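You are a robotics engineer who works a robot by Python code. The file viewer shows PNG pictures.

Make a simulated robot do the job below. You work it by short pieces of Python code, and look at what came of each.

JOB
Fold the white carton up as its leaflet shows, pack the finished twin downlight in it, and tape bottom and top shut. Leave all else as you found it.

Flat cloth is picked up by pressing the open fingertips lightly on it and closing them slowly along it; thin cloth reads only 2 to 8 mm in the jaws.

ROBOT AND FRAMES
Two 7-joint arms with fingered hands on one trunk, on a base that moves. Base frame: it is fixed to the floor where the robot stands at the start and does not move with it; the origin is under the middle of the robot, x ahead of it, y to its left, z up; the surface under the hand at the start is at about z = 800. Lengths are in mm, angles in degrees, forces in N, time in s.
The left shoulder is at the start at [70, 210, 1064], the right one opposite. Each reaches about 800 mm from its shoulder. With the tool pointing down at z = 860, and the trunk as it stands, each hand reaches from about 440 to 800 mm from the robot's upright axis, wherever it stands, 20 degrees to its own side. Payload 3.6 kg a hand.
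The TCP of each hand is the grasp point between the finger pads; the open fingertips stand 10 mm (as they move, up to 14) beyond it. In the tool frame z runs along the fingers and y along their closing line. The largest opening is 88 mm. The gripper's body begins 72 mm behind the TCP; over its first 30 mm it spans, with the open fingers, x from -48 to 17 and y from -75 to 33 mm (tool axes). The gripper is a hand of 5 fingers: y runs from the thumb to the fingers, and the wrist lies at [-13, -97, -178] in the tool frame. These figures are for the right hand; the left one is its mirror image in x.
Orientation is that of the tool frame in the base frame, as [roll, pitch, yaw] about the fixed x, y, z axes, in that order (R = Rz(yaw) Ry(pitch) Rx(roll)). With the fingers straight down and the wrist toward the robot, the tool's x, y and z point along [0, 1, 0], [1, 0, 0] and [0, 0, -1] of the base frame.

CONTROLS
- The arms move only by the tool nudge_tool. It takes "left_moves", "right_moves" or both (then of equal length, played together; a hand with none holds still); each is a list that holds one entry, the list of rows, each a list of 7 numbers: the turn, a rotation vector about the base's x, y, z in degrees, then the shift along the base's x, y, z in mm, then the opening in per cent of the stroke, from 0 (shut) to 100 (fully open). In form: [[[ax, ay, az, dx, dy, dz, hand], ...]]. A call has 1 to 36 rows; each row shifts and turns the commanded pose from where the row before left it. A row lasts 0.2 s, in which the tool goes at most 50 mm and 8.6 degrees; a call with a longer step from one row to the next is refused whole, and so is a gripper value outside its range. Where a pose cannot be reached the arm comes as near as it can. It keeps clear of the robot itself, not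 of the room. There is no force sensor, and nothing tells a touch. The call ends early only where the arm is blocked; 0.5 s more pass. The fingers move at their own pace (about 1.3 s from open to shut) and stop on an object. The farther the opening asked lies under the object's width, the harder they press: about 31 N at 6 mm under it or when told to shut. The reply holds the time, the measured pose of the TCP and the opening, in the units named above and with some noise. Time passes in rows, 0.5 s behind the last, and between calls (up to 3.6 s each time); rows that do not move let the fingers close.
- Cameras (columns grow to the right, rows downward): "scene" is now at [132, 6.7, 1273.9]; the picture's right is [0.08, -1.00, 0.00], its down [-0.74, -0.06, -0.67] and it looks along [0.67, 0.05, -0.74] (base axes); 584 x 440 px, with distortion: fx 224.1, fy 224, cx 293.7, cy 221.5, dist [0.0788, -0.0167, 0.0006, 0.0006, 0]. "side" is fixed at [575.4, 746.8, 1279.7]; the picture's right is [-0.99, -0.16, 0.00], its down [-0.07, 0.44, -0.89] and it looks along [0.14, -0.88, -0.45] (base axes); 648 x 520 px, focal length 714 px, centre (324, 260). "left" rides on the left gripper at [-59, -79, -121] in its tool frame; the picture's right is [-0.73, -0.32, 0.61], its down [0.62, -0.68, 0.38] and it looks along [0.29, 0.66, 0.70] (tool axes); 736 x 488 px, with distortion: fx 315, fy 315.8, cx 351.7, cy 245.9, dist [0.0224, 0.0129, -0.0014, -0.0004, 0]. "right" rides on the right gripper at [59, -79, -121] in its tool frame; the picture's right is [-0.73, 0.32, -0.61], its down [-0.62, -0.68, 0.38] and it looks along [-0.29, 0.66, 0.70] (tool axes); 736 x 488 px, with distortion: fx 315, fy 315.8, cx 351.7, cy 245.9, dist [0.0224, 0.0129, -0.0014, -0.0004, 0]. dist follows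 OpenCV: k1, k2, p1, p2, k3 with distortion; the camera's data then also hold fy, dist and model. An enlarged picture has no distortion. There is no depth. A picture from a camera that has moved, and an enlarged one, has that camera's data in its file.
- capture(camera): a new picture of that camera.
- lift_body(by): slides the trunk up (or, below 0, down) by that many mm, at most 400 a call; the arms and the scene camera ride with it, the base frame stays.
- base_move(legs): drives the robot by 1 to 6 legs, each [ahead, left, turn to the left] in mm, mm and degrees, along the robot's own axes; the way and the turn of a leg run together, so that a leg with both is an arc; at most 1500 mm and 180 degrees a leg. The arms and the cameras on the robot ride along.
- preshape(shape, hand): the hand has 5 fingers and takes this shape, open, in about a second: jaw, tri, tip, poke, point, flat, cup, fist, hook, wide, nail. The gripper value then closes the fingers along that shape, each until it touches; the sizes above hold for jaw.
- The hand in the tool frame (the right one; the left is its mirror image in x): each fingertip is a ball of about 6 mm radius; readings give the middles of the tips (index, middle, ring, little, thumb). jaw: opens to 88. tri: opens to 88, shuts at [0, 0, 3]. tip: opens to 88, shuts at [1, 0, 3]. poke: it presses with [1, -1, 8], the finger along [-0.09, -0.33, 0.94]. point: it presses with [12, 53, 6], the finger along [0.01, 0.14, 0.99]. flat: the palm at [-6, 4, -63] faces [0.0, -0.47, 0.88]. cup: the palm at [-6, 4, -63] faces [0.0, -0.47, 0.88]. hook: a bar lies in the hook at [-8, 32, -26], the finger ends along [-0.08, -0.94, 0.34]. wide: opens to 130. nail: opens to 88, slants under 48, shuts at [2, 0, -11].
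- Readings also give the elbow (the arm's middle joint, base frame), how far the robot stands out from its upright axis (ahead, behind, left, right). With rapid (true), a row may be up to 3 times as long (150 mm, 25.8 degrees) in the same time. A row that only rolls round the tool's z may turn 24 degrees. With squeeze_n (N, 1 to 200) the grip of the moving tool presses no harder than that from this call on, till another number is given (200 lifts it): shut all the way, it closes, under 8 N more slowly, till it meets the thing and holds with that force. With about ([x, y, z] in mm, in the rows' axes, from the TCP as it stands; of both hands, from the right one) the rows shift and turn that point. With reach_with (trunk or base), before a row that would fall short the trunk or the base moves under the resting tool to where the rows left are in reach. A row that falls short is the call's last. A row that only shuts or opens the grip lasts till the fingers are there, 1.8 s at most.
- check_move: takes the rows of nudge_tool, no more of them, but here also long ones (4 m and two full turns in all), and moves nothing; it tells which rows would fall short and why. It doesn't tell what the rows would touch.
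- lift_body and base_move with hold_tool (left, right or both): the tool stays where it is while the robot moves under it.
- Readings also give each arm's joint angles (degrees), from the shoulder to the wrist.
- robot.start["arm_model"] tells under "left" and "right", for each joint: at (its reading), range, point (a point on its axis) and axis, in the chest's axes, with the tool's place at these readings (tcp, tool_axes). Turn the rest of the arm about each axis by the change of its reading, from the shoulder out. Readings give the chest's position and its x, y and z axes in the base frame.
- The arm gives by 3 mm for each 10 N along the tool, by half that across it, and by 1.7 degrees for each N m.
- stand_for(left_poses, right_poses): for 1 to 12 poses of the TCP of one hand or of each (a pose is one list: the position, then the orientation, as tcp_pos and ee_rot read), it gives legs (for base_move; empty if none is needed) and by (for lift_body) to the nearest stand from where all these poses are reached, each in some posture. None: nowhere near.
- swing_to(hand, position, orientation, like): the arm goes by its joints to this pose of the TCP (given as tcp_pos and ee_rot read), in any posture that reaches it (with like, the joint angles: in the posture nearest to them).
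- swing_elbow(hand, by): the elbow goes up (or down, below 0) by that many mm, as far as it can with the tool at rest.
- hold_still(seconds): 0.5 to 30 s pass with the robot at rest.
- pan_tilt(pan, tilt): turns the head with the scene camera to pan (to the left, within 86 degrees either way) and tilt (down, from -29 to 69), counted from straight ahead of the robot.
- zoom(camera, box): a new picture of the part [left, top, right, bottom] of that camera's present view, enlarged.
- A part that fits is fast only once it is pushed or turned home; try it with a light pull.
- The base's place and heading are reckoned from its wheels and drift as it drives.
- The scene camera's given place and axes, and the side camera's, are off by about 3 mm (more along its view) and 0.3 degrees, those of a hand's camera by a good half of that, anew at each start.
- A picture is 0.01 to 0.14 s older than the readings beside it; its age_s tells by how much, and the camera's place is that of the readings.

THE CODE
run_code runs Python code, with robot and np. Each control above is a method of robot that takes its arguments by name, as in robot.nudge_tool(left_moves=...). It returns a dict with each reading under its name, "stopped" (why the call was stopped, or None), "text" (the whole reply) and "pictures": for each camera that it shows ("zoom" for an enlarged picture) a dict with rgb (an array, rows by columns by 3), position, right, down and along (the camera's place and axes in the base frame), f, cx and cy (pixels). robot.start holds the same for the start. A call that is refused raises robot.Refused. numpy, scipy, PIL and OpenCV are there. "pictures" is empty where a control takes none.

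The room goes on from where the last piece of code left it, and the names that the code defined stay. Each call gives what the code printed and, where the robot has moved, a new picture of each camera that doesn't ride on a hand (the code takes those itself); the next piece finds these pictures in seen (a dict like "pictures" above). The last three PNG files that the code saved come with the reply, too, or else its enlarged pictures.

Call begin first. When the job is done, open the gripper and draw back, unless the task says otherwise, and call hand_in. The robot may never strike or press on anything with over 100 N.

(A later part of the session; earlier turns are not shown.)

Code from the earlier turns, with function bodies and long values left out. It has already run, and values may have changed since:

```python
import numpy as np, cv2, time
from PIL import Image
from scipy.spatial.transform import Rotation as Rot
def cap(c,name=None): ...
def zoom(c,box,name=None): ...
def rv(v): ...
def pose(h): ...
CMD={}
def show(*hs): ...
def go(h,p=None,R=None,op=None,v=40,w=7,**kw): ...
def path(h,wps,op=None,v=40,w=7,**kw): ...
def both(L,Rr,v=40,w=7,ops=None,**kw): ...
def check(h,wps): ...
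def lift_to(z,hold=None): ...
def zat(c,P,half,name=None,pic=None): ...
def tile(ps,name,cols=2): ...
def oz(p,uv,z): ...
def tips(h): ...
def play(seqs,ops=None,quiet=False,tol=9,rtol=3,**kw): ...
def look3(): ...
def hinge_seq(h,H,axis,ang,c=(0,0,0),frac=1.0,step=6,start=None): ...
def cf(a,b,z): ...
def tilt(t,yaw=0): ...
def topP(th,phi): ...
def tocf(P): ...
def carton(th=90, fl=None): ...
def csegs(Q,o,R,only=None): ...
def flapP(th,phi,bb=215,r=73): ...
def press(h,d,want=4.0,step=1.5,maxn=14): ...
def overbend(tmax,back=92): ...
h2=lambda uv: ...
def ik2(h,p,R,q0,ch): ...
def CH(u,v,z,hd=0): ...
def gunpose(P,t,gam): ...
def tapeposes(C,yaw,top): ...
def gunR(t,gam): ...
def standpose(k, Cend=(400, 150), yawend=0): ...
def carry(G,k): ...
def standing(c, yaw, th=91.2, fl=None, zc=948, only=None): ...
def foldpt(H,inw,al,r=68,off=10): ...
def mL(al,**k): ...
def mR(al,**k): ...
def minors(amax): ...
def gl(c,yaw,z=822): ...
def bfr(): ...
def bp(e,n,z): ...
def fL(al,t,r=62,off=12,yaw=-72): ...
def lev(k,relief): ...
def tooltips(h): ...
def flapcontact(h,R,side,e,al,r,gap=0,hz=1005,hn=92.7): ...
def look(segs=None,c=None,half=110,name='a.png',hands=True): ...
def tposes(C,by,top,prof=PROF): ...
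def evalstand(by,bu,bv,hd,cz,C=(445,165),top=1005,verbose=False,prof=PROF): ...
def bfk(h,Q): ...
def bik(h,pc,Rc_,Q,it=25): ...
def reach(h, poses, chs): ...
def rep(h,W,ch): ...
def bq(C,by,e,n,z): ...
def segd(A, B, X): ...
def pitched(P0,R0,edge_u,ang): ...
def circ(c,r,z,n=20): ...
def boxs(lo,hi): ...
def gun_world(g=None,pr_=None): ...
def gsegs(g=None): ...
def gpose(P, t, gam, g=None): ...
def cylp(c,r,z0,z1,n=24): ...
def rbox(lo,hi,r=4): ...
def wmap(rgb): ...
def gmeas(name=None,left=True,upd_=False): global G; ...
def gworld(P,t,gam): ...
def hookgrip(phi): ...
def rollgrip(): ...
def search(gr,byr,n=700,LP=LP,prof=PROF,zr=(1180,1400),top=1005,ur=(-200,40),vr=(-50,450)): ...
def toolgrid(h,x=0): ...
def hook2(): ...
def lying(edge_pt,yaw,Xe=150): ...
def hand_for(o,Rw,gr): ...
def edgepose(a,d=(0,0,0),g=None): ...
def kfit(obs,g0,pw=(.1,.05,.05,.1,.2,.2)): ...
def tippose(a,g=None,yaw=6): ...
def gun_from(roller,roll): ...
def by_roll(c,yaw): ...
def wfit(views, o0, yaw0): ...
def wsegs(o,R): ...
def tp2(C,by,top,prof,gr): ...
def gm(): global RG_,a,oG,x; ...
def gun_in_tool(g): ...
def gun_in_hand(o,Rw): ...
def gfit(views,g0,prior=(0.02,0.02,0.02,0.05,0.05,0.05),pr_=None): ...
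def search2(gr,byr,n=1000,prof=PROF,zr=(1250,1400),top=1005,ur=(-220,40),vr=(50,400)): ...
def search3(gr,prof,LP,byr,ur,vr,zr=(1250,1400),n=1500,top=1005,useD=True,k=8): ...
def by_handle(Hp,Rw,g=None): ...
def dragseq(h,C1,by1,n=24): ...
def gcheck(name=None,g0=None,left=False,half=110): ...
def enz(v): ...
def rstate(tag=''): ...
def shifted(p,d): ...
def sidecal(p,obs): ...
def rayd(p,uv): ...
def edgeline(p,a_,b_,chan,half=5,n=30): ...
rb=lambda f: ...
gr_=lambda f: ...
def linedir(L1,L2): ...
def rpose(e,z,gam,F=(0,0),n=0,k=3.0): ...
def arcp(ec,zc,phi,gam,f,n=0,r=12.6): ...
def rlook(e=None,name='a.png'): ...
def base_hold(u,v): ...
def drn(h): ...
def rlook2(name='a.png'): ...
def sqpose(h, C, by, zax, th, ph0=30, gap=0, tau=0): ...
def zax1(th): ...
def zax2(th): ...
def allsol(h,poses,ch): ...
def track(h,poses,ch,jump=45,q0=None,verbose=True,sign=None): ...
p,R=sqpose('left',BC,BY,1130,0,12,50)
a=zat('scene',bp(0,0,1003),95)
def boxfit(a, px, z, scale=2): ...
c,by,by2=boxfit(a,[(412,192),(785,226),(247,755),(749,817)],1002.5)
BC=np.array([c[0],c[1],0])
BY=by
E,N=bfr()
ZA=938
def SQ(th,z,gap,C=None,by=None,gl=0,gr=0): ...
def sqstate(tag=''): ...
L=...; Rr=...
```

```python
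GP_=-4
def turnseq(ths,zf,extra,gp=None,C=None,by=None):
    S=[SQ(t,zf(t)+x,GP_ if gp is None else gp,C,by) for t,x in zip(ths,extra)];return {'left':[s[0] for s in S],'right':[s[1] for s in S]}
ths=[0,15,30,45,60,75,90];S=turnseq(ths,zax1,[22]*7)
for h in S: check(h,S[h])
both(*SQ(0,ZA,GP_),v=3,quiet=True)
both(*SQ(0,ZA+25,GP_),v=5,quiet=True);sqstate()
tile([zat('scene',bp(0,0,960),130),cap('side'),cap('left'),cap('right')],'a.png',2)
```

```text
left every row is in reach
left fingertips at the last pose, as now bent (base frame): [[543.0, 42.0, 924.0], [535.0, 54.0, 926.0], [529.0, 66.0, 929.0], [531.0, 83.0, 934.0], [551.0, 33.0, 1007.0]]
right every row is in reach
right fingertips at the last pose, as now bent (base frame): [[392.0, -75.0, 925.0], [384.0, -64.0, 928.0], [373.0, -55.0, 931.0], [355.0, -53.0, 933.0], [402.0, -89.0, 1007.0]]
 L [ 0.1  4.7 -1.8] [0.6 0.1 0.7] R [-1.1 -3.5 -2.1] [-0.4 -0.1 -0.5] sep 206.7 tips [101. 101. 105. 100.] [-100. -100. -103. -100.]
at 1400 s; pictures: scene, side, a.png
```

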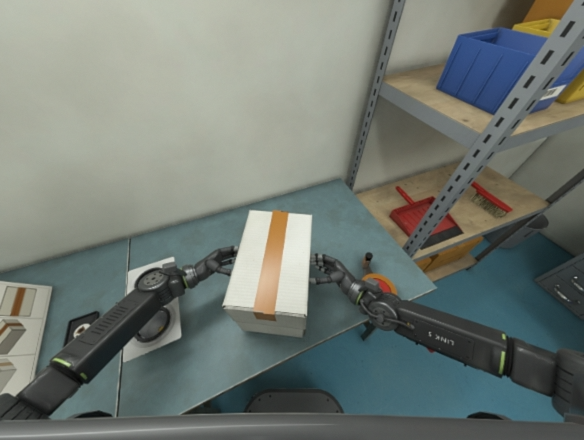

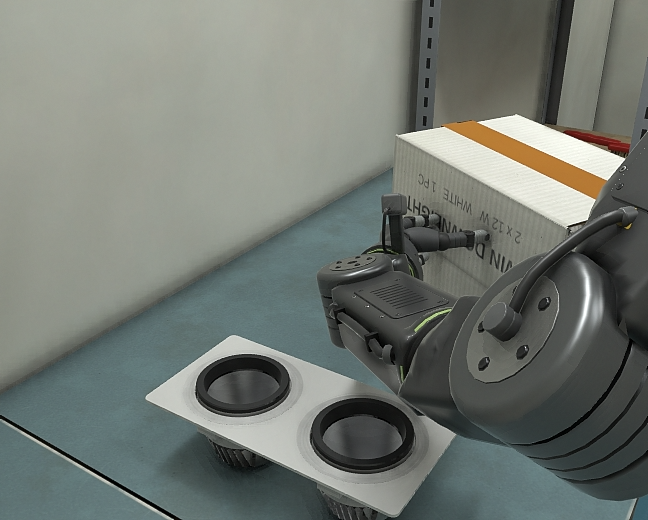

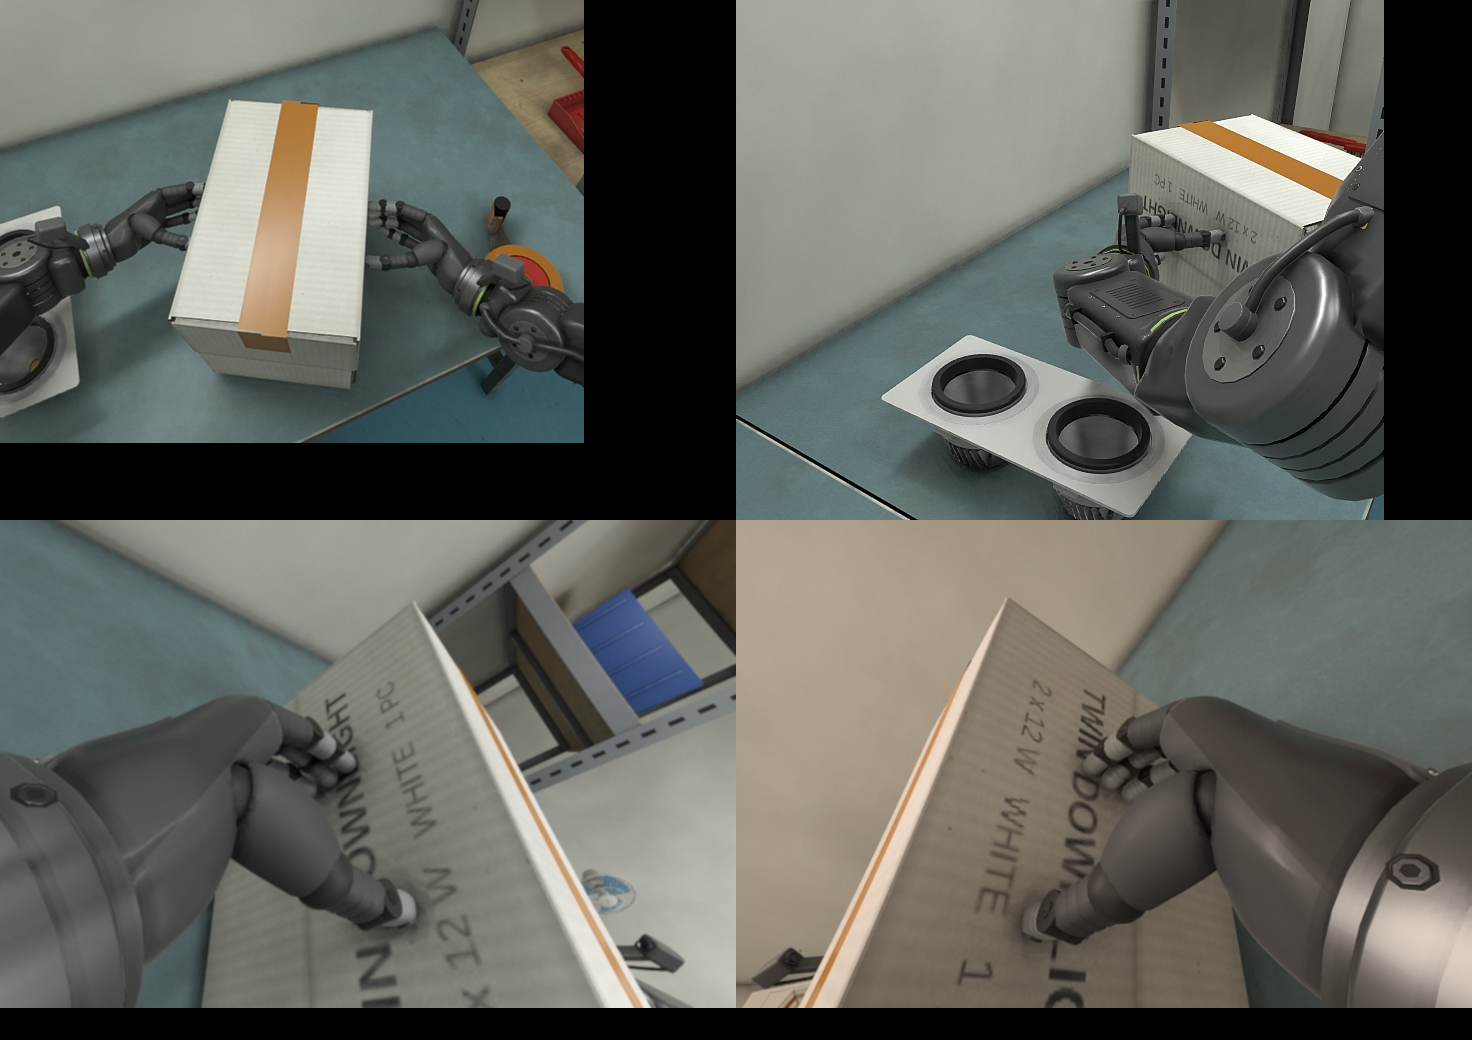

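```python
ths=np.arange(2.5,45.1,2.5);play(turnseq(ths,zax1,[22]*len(ths)),quiet=True);sqstate(45)
p1=zat('scene',bp(0,0,960),150)
ths=np.arange(47.5,90.1,2.5);play(turnseq(ths,zax1,[22]*len(ths)));sqstate(90)
tile([p1,zat('scene',bp(0,0,960),150),cap('left'),cap('right')],'a.png',2)
```

```text
45 L [-0.7  5.8 -0.3] [ 0.7 -0.2  0.2] R [-0.2 -4.1 -0.9] [-0.3 -0.1 -0.3] sep 208.5 tips [102. 103. 106. 102.] [-101. -100. -103. -100.]
left: p=[487.08 266.7  964.7 ] z=[-46. -89.  -1.] y=[-18.  11. -98.] op=72.2 elb=[ 381.  612. 1174.] q=[ 46.  52. -71.  82. 124. -67.  97.] dp=[ 3.13  4.06 -1.1 ] dr=[ 0.65 -0.23 -0.37]
right: p=[390.28  83.96 965.  ] z=[45. 89. -1.] y=[-23.  11. -97.] op=71.5 elb=[ 168. -189. 1290.] q=[  89.   39. -140.   99.   10.   26. -114.] dp=[-2.65 -2.16 -0.8 ] dr=[-0.3   0.04  0.35]
  chest [  13.6   288.09 1314.  ] t 1408.7
90 L [ 0.9  5.  -1.1] [ 0.7  0.1 -0.4] R [-1.4 -3.1 -0.8] [-0.3 -0.1  0.4] sep 206.8 tips [101. 100. 105. 101.] [-100. -100. -102.  -99.]
at 1409 s; pictures: scene, side, a.png
```

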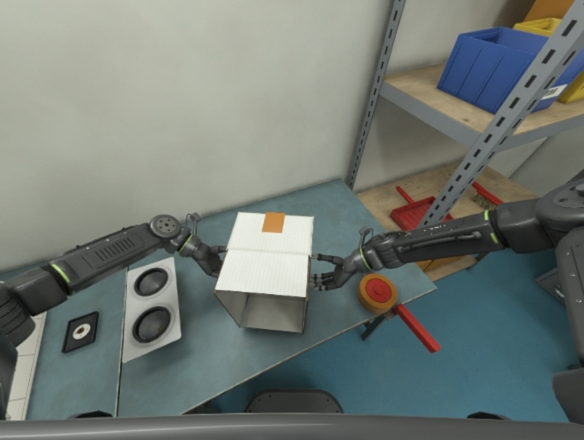

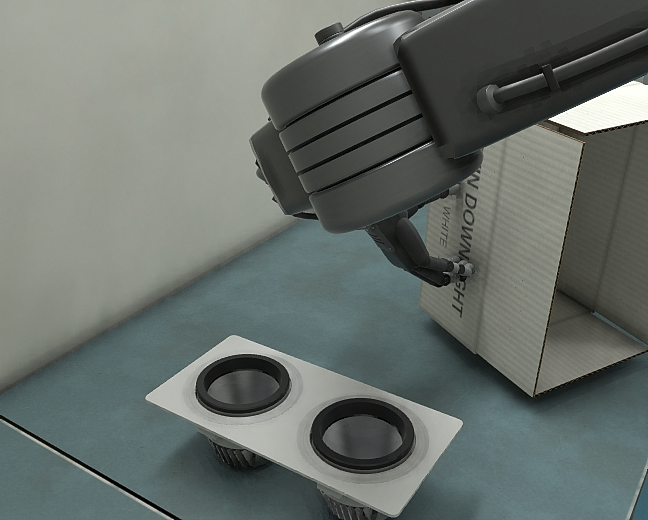

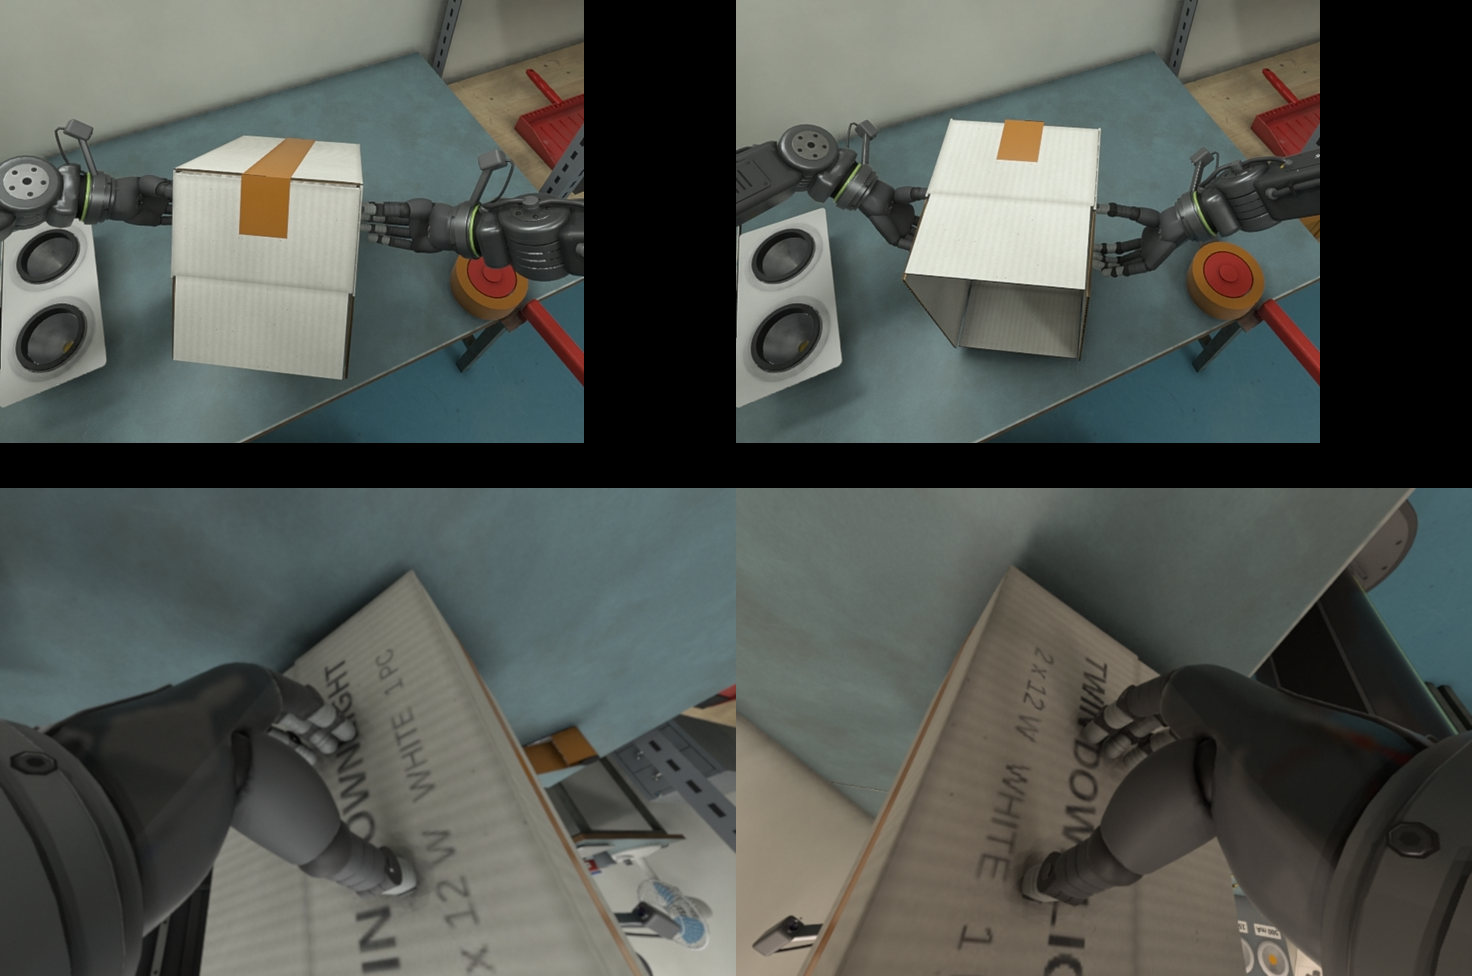

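```python
for z in (954,948,945,942):
    both(*SQ(90,z,GP_),v=4,quiet=True);sqstate(z)
tile([zat('scene',bp(0,0,900),150),zat('side',bp(-30,90,820),120),cap('left'),cap('right')],'a.png',2)
```

```text
954 L [ 0.5  4.2 -1.2] [ 0.6 -0.1 -0.3] R [-1.8 -3.2 -0.6] [-0.2 -0.1  0.3] sep 206.0 tips [100. 101. 104. 100.] [-100. -100. -102.  -99.]
948 L [ 0.3  4.  -0.9] [ 0.8  0.1 -0.3] R [-1.4 -3.7 -1.6] [-0.6  0.2  0.1] sep 206.3 tips [100. 100. 104. 100.] [-101. -100. -103.  -99.]
945 L [-1.5  4.2 -1.9] [ 0.6  0.1 -0.3] R [-2.6 -3.1 -1.5] [-0.4  0.3  0.2] sep 205.9 tips [100. 101. 104. 100.] [-100. -100. -102.  -99.]
942 L [-1.1  3.7 -0.3] [ 0.6 -0.  -0.4] R [-2.2 -4.8 -0.6] [-0.4  0.3  0.3] sep 207.1 tips [100. 100. 103. 100.] [-101. -101. -104. -102.]
at 1413 s; pictures: scene, side, a.png
```

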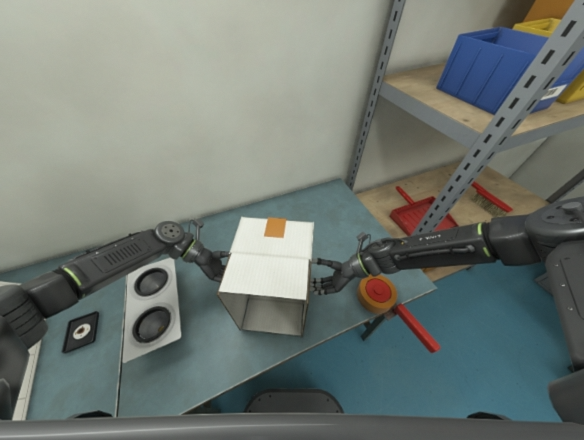

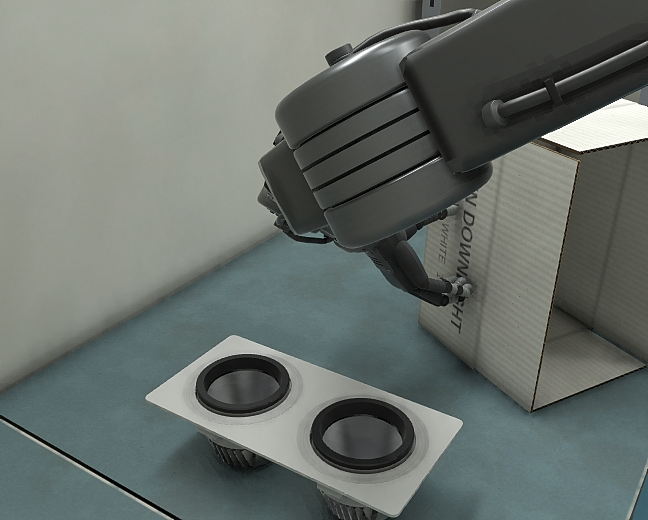

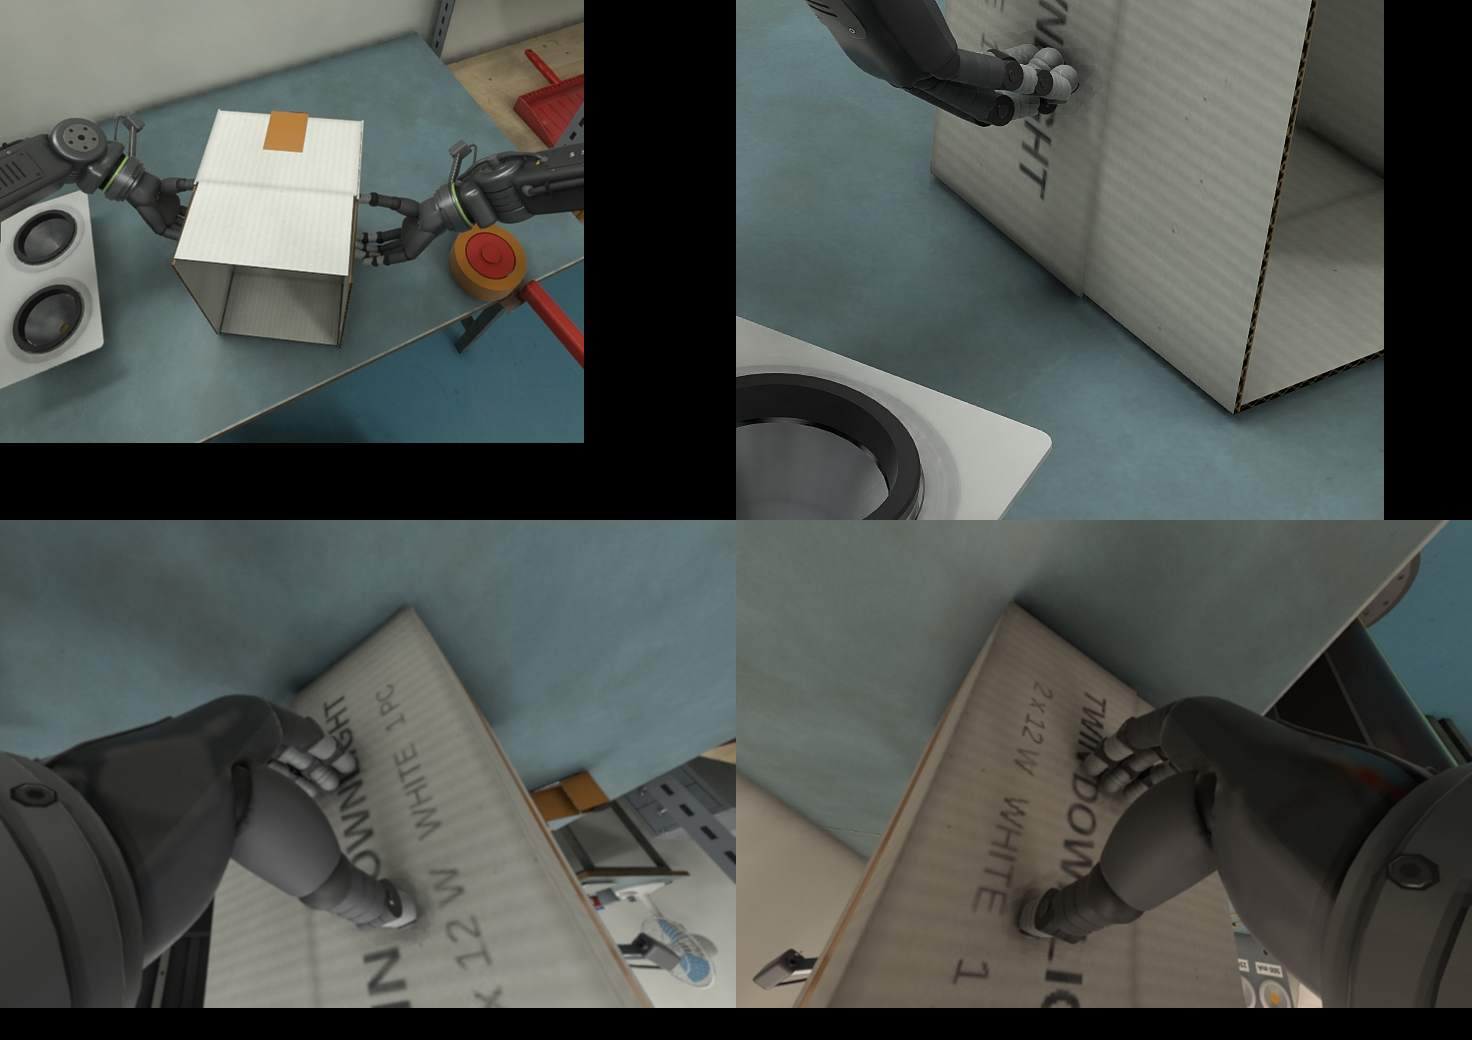

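```python
both(*SQ(90,940,GP_),v=3,quiet=True);sqstate()
both(*SQ(90,940,4),v=2,quiet=True);both(*SQ(90,946,22),v=8,quiet=True)
S=[SQ(t,946,22) for t in np.arange(84,-1,-6)]
play({'left':[s[0] for s in S],'right':[s[1] for s in S]},ops={'left':55,'right':55})
print(tooltips('left').round(1))
for gp in (10,4,1,-1):
    both(*SQ(0,943,gp),v=4,quiet=True);sqstate(gp)
tile([zat('scene',bp(0,0,900),150),cap('side'),cap('left'),cap('right')],'a.png',2)
```

```text
L [-1.2  5.8 -0.4] [ 0.6  0.1 -0.3] R [ 0.4 -3.3  0. ] [-0.2  0.4  0.2] sep 207.7 tips [102. 102. 106. 102.] [-100. -100. -102. -100.]
left: p=[495.47 285.6  946.6 ] z=[-46. -89.  -0.] y=[ 87. -45. -21.] op=47.5 elb=[ 261.  623. 1080.] q=[  4.  41. -26.  80. 141. -47. -12.] dp=[-0.4  -0.15  0.6 ] dr=[ 0.05 -0.14 -0.23]
right: p=[378.56  64.66 945.9 ] z=[46. 89. -0.] y=[ 86. -44. -27.] op=47.7 elb=[ -73.  -50. 1040.] q=[ -10.   28.  -21.   99.  -67.   24. -173.] dp=[-2.45  1.65 -0.1 ] dr=[-0.05  0.48  0.01]
  chest [  13.19  290.21 1315.4 ] t 1419.8
[[ -5.9  30.4   4.2]
 [  9.   29.8   2.7]
 [ 22.9  31.    0.3]
 [ 36.2  31.9 -10.4]
 [ -0.  -30.6   2.2]]
10 L [ 0.3 -0.1  1. ] [ 0.2  0.1 -0.3] R [-1.6  1.1  0. ] [-0.1  0.3 -0. ] sep 225.5 tips [109. 110. 113. 111.] [-109. -110. -111. -111.]
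4 L [ 0.6  0.1 -0.3] [ 0.2 -0.  -0.2] R [-2.   2.2 -1. ] [-0.1  0.3 -0. ] sep 212.5 tips [103. 105. 107. 105.] [-102. -103. -104. -104.]
1 L [-0.8 -0.6  0.4] [ 0.2 -0.  -0.2] R [-1.6  0.4  0. ] [-0.1  0.3 -0. ] sep 207.5 tips [ 99. 101. 103. 102.] [-101. -101. -103. -102.]
-1 L [-1.3  1.3 -0.1] [ 0.1 -0.  -0. ] R [-3.6 -0.1 -1.7] [-0.1  0.3 -0.1] sep 206.0 tips [ 99. 101. 103. 101.] [-100. -100. -102. -101.]
at 1423 s; pictures: scene, side, a.png
```

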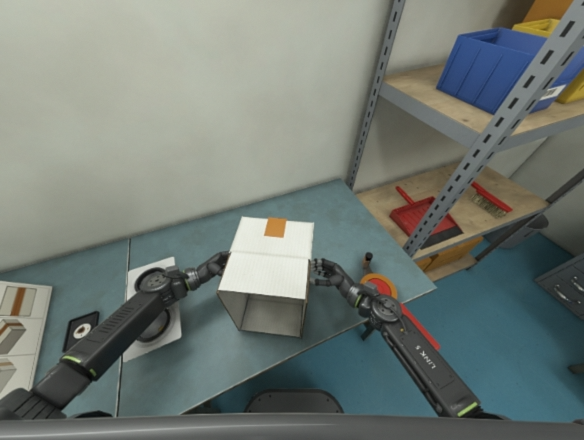

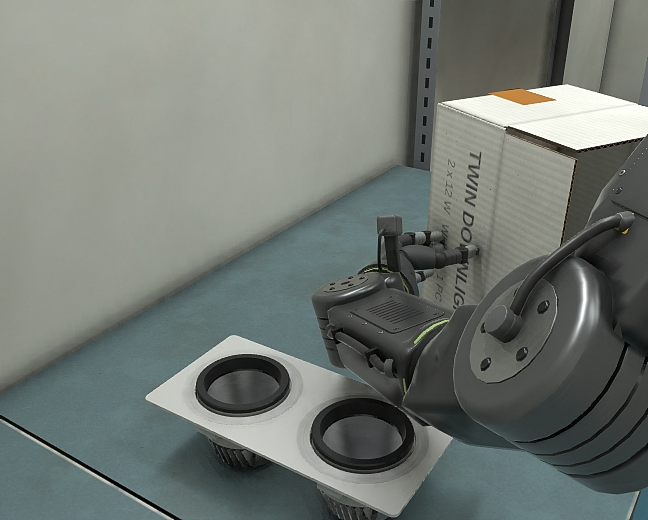

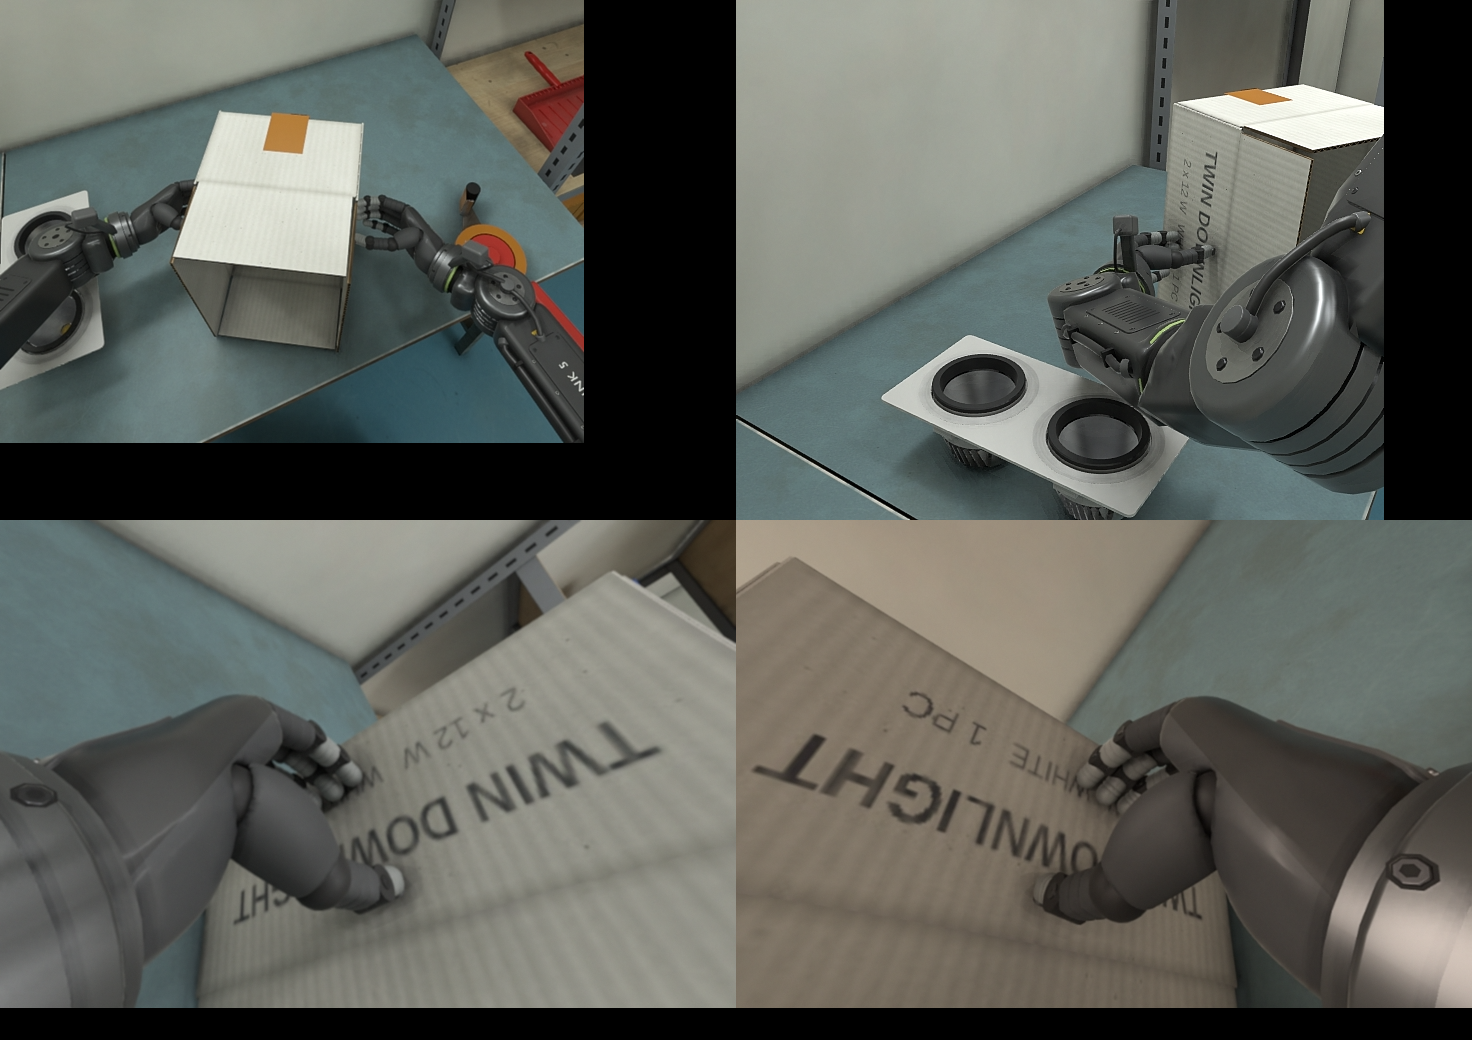

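```python
GP_=-4.5
both(*SQ(0,943,GP_),v=2,quiet=True);sqstate()
ths=[0,15,30,45,60,75,90];S=turnseq(ths,zax2,[22]*7)
ok=all('every row' in check(h,S[h])['text'] for h in S)
if ok:
    both(*SQ(0,zax2(0)+22,GP_),v=5,quiet=True);sqstate('up')
    ths=np.arange(2.5,45.1,2.5);play(turnseq(ths,zax2,[22]*len(ths)),quiet=True);sqstate(45)
    p1=zat('scene',bp(0,0,960),150)
    ths=np.arange(47.5,90.1,2.5);play(turnseq(ths,zax2,[22]*len(ths)));sqstate(90)
    tile([p1,zat('scene',bp(0,0,960),150),cap('left'),cap('right')],'a.png',2)
```

```text
L [-0.6  4.9  0. ] [ 0.4 -0.   0. ] R [-1.  -2.8 -0.1] [-0.1  0.4 -0.2] sep 205.4 tips [100. 101. 104. 101.] [ -99.  -99. -101. -100.]
left every row is in reach
left fingertips at the last pose, as now bent (base frame): [[544.0, 40.0, 855.0], [537.0, 51.0, 857.0], [530.0, 64.0, 859.0], [530.0, 80.0, 861.0], [551.0, 35.0, 915.0]]
right every row is in reach
right fingertips at the last pose, as now bent (base frame): [[394.0, -76.0, 855.0], [386.0, -65.0, 858.0], [375.0, -57.0, 861.0], [358.0, -53.0, 862.0], [400.0, -85.0, 915.0]]
up L [ 0.2  5.1 -0.2] [ 0.3 -0.  -0.5] R [-1.8 -3.4 -0.1] [-0.1  0.2 -0.6] sep 206.1 tips [101. 101. 104. 102.] [ -99. -100. -102.  -98.]
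45 L [-0.8  5.  -0.5] [0.6 0.1 0.4] R [-2.1 -2.9 -1. ] [-0.1 -0.   0.2] sep 205.5 tips [101. 101. 104. 102.] [ -99.  -99. -101.  -99.]
left: p=[487.67 268.06 884.7 ] z=[-46. -89.  -0.] y=[-19.  10. -98.] op=47.7 elb=[ 380.  574. 1139.] q=[ 43.  43. -74.  64. 126. -67.  84.] dp=[ 3.95  5.87 -0.8 ] dr=[ 0.27  0.31 -0.24]
right: p=[389.29  83.74 885.  ] z=[46. 89. -1.] y=[-24.  11. -96.] op=48.2 elb=[  32.  -84. 1052.] q=[ 13.  28. -33.  84. -94.  69. -66.] dp=[-3.87 -2.83 -0.5 ] dr=[-0.25  0.35  0.18]
  chest [  13.85  289.74 1314.9 ] t 1434.3
90 L [ 0.8  7.  -0.8] [ 0.1  0.4 -0.2] R [-2.1 -4.3 -0.5] [-0.4  0.2  0.2] sep 208.9 tips [103. 103. 106. 103.] [-100. -101. -103. -100.]
at 1434 s; pictures: scene, side, a.png
```

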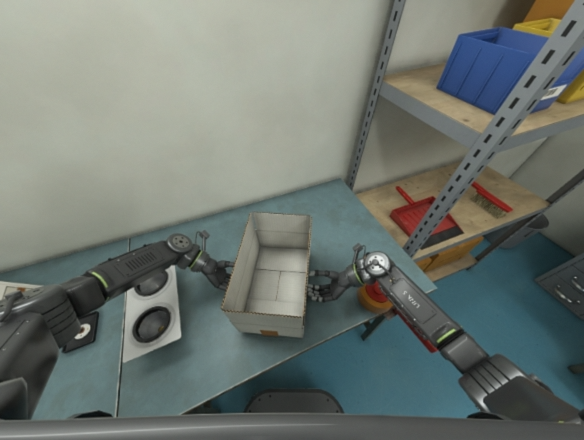

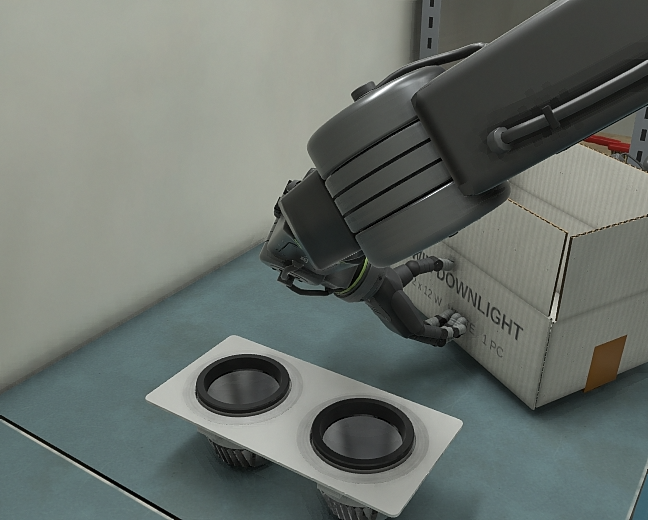

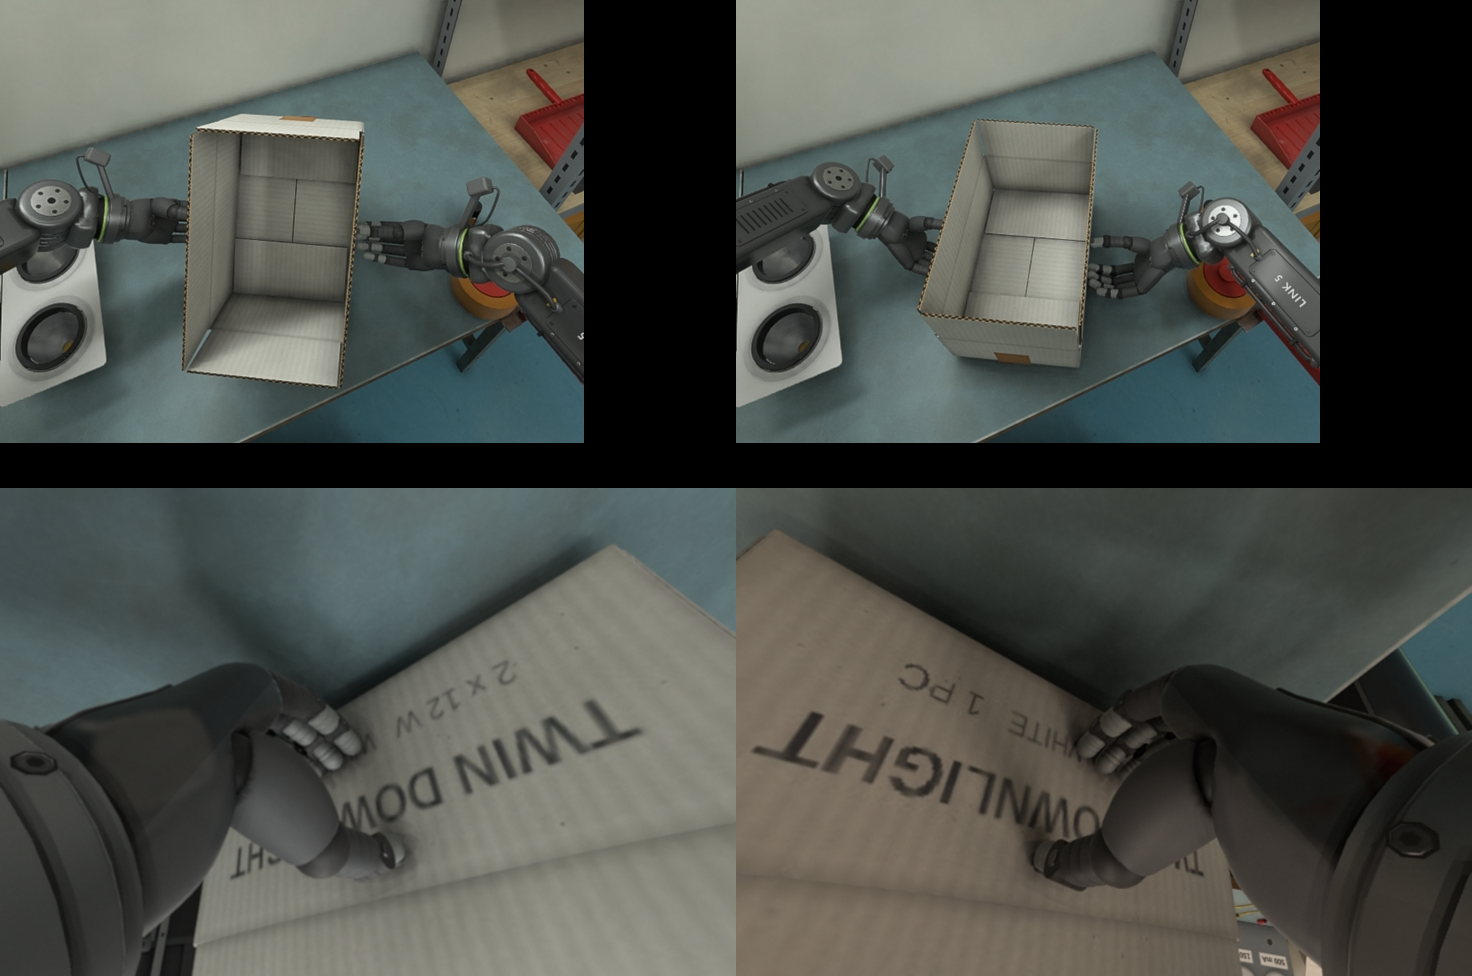

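```python
for z in (875,869,866,863,860.5):
    both(*SQ(90,z,GP_),v=4,quiet=True);sqstate(z)
    if min((pose(h)[0]-CMD[h][0])[2] for h in ('left','right'))>1.2: break
tile([zat('scene',bp(0,0,900),150),zat('side',bp(-100,90,820),120),cap('left'),cap('right')],'a.png',2)
```

```text
875 L [ 0.2  5.2 -1.9] [ 0.   0.5 -0.2] R [ 0.  -4.1 -0.7] [-0.2  0.1  0.1] sep 206.9 tips [100. 102. 104. 101.] [-100. -100. -102. -101.]
869 L [ 0.4  5.8 -1.3] [ 0.1  0.4 -0.4] R [-0.7 -5.1 -0.6] [-0.2  0.2  0. ] sep 208.5 tips [102. 101. 105. 103.] [-101. -101. -103. -101.]
866 L [-0.6  5.6 -0.4] [ 0.3  0.4 -0.3] R [ 0.2 -4.  -0.9] [-0.1  0.6  0.1] sep 207.1 tips [101. 101. 105. 101.] [-100. -100. -102.  -99.]
863 L [-0.5  4.  -0.1] [ 0.   0.4 -0.1] R [-0.2 -3.3  0.9] [-0.3  0.3  0.1] sep 204.9 tips [100. 100. 103. 101.] [ -99. -100. -101.  -99.]
860.5 L [-1.4  5.   0.1] [ 0.1  0.2 -0.1] R [-1.3 -3.7  1.3] [-0.4  0.3 -0. ] sep 206.3 tips [100. 101. 104. 100.] [ -99. -100. -102. -100.]
at 1439 s; pictures: scene, side, a.png
```

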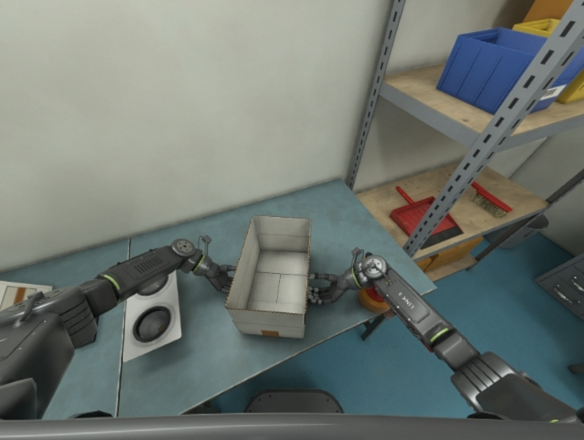

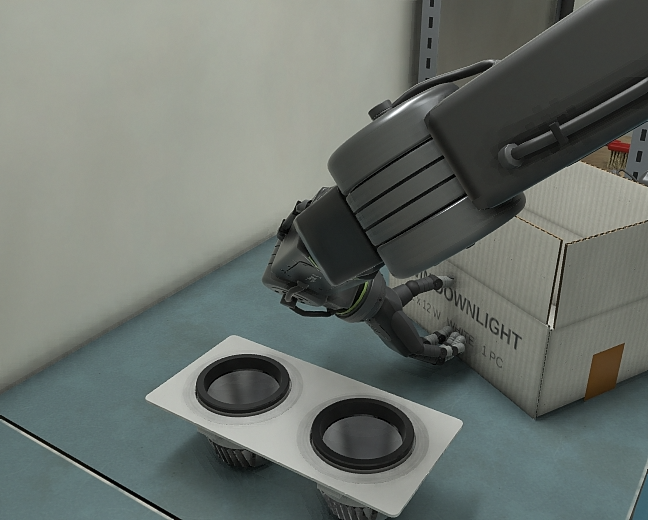

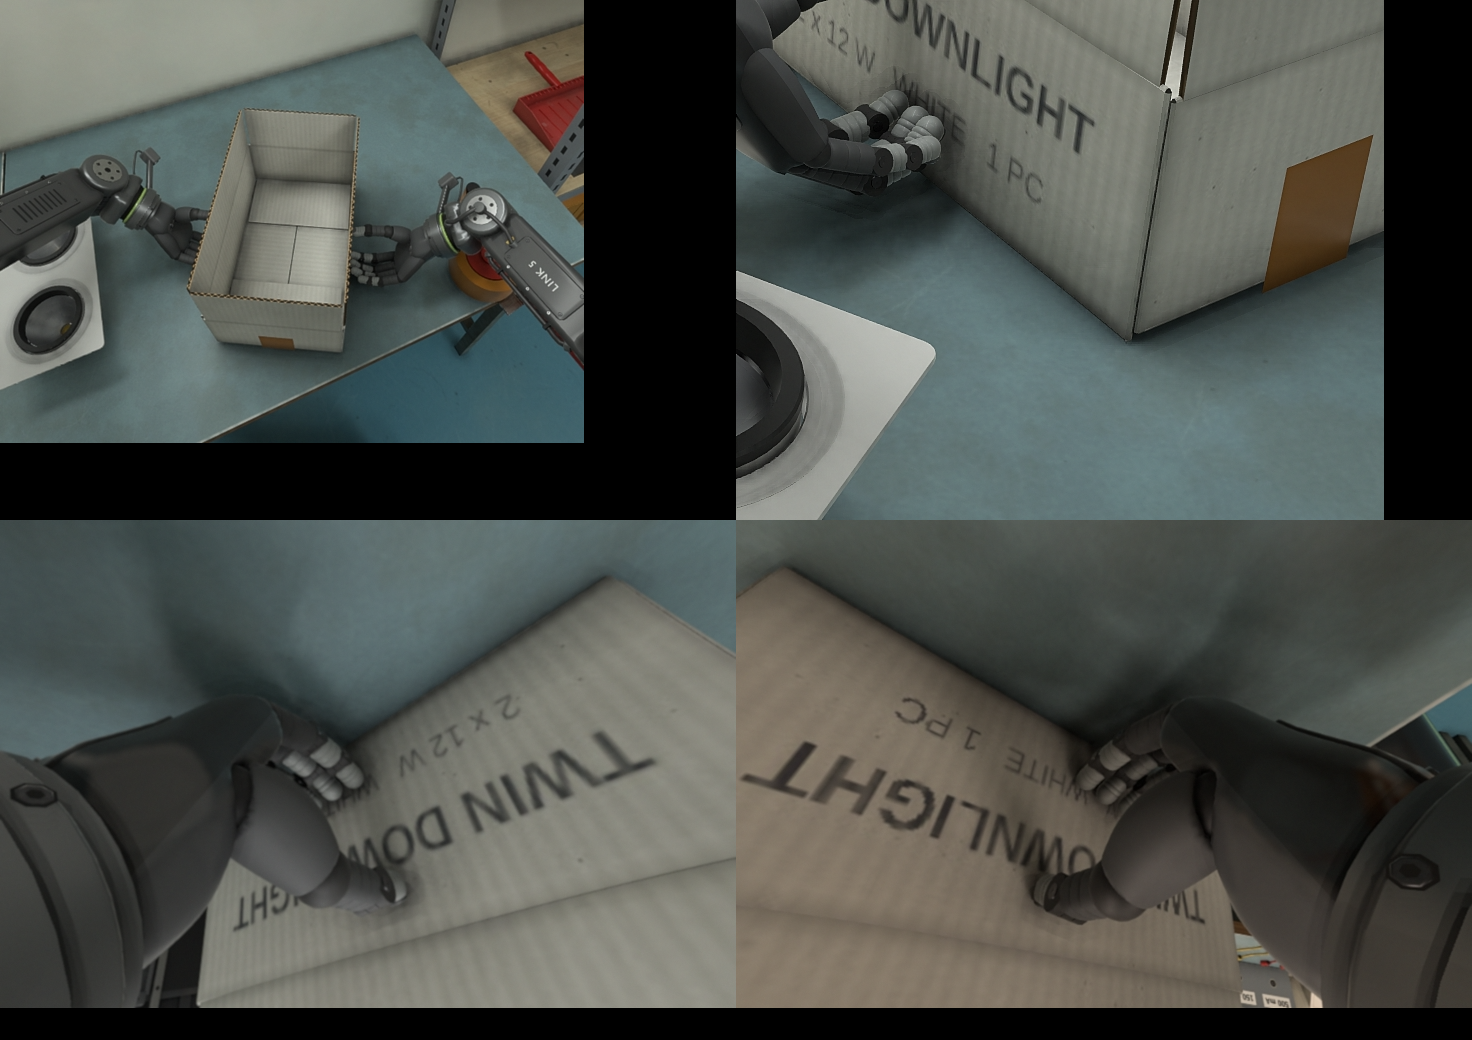

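```python
both(*SQ(90,861,4),v=2,quiet=True);both(*SQ(90,875,20),v=8,quiet=True);both(*SQ(70,960,35),v=20,quiet=True);both(*SQ(60,1080,40),v=20)
Rl=tilt(0,-90);pl=np.array([470,500,1010.])
r=check('left',[(np.array([520,400,1090.]),Rl),(pl,Rl)])
if 'every row' in r['text']: path('left',[(np.array([520,400,1090.]),Rl),(pl,Rl)],v=25,w=6,op=100)
b=cap('left');Image.fromarray(b['rgb']).resize((1472,976),Image.LANCZOS).save('a.png')
```

```text
left: p=[ 503.38  301.66 1080.7 ] z=[-46. -89.   0.] y=[ 27. -14. -95.] op=48.3 elb=[ 349.  685. 1236.] q=[ 47.  70. -64. 102. 129. -53.  81.] dp=[-0.73 -0.09  0.7 ] dr=[ 0.06  0.53 -0.08]
right: p=[ 368.3   49.2 1080.9] z=[45. 89.  0.] y=[ 23. -11. -97.] op=49.4 elb=[ -25. -155. 1104.] q=[  9.  47. -20. 124. -98.  62. -56.] dp=[-4.47  2.18  0.9 ] dr=[0.27 0.31 0.3 ]
  chest [  12.68  290.86 1314.4 ] t 1446.5
left every row is in reach
left fingertips at the last pose, as now bent (base frame): [[617.0, 238.0, 1005.0], [629.0, 231.0, 1006.0], [642.0, 226.0, 1009.0], [653.0, 220.0, 1020.0], [646.0, 292.0, 1007.0]]
left: p=[ 470.78  500.57 1010.3 ] z=[   0.    1. -100.] y=[   1. -100.   -1.] op=81.4 elb=[ 273.  745. 1332.] q=[ 32.  96. -61. 114. 124. -43. -74.] dp=[0.78 0.57 0.3 ] dr=[ 0.3 -0.1  0.4]
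  chest [  12.87  289.96 1314.2 ] t 1453.2
at 1454 s; pictures: scene, side, a.png
```

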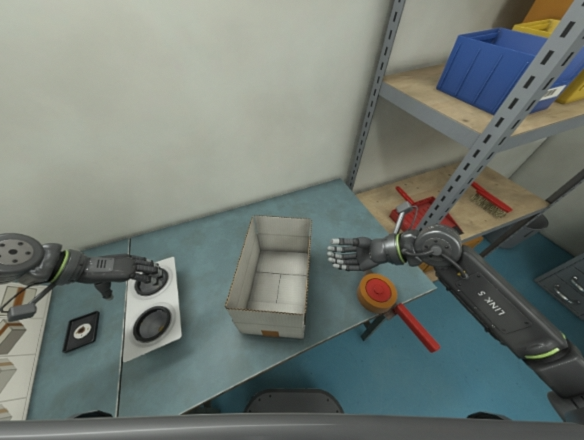

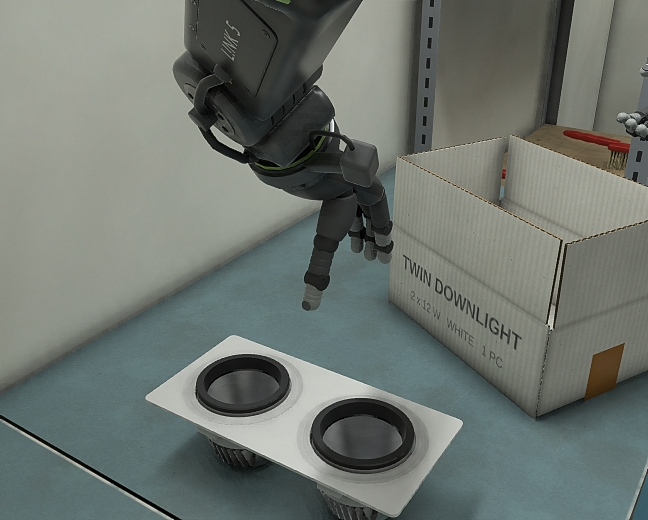

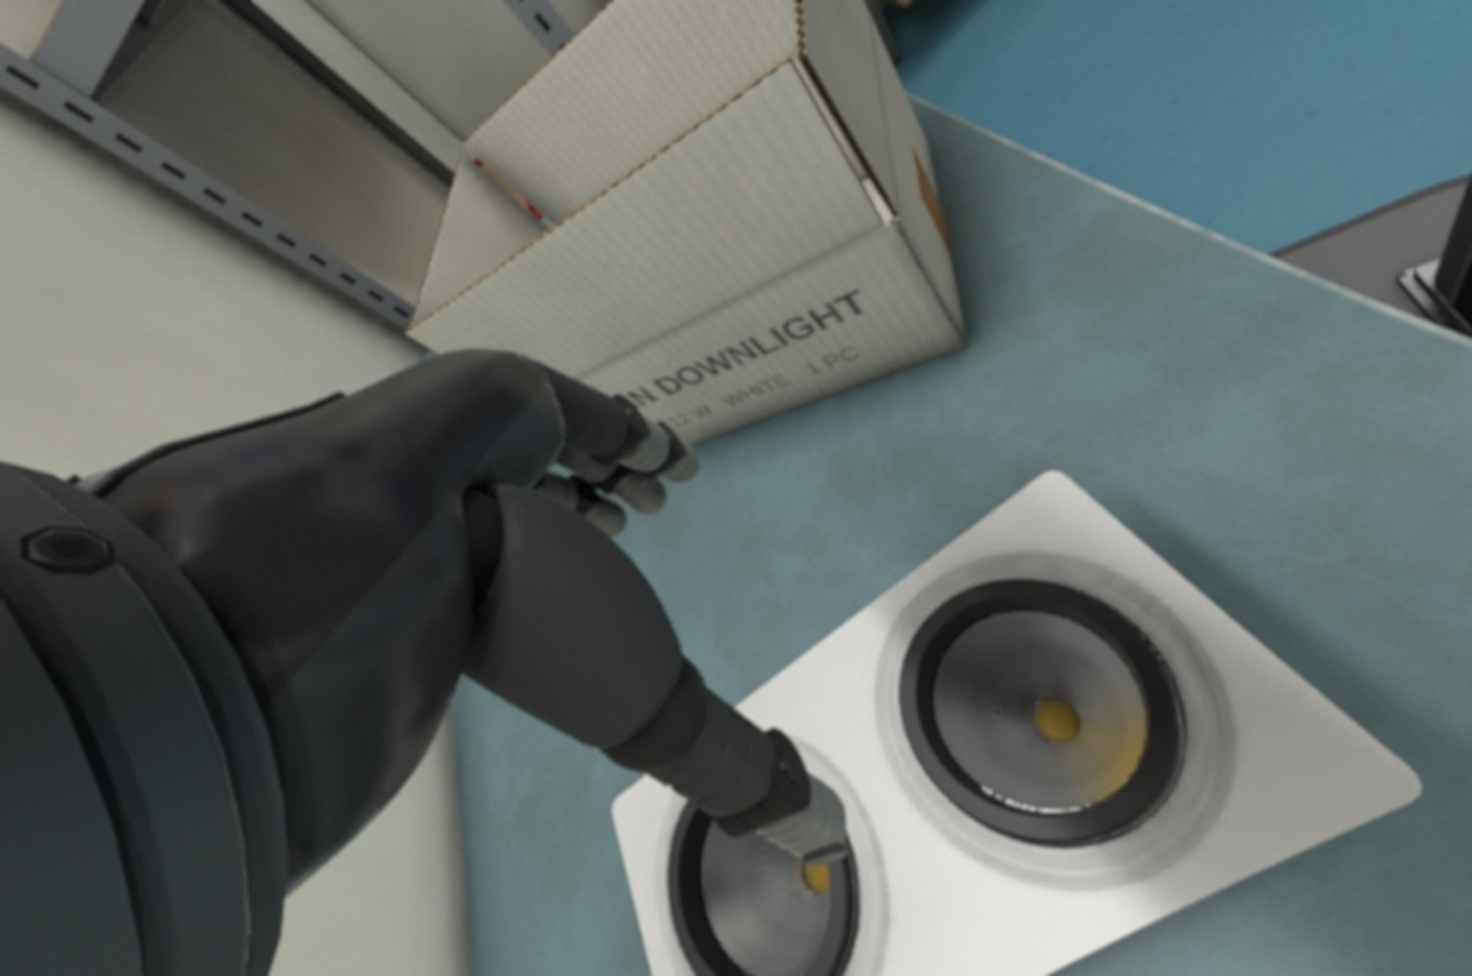

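```python
s1=zoom('side',[130,300,480,520]);s2=zoom('side',[300,385,430,490])
robot.pan_tilt(pan=45,tilt=50)
a=zat('scene',np.array([512,509,870]),80);c=cap('right')
Image.fromarray(s1['rgb']).resize((s1['rgb'].shape[1]*2,s1['rgb'].shape[0]*2),Image.LANCZOS).save('a.png')
Image.fromarray(a['rgb']).resize((1168,880),Image.LANCZOS).save('b.png')
tile([s2,zat('right',np.array([512,509,870]),120)],'c.png',2)
```

```text
at 1464 s; pictures: scene, side, a.png, b.png, c.png
```

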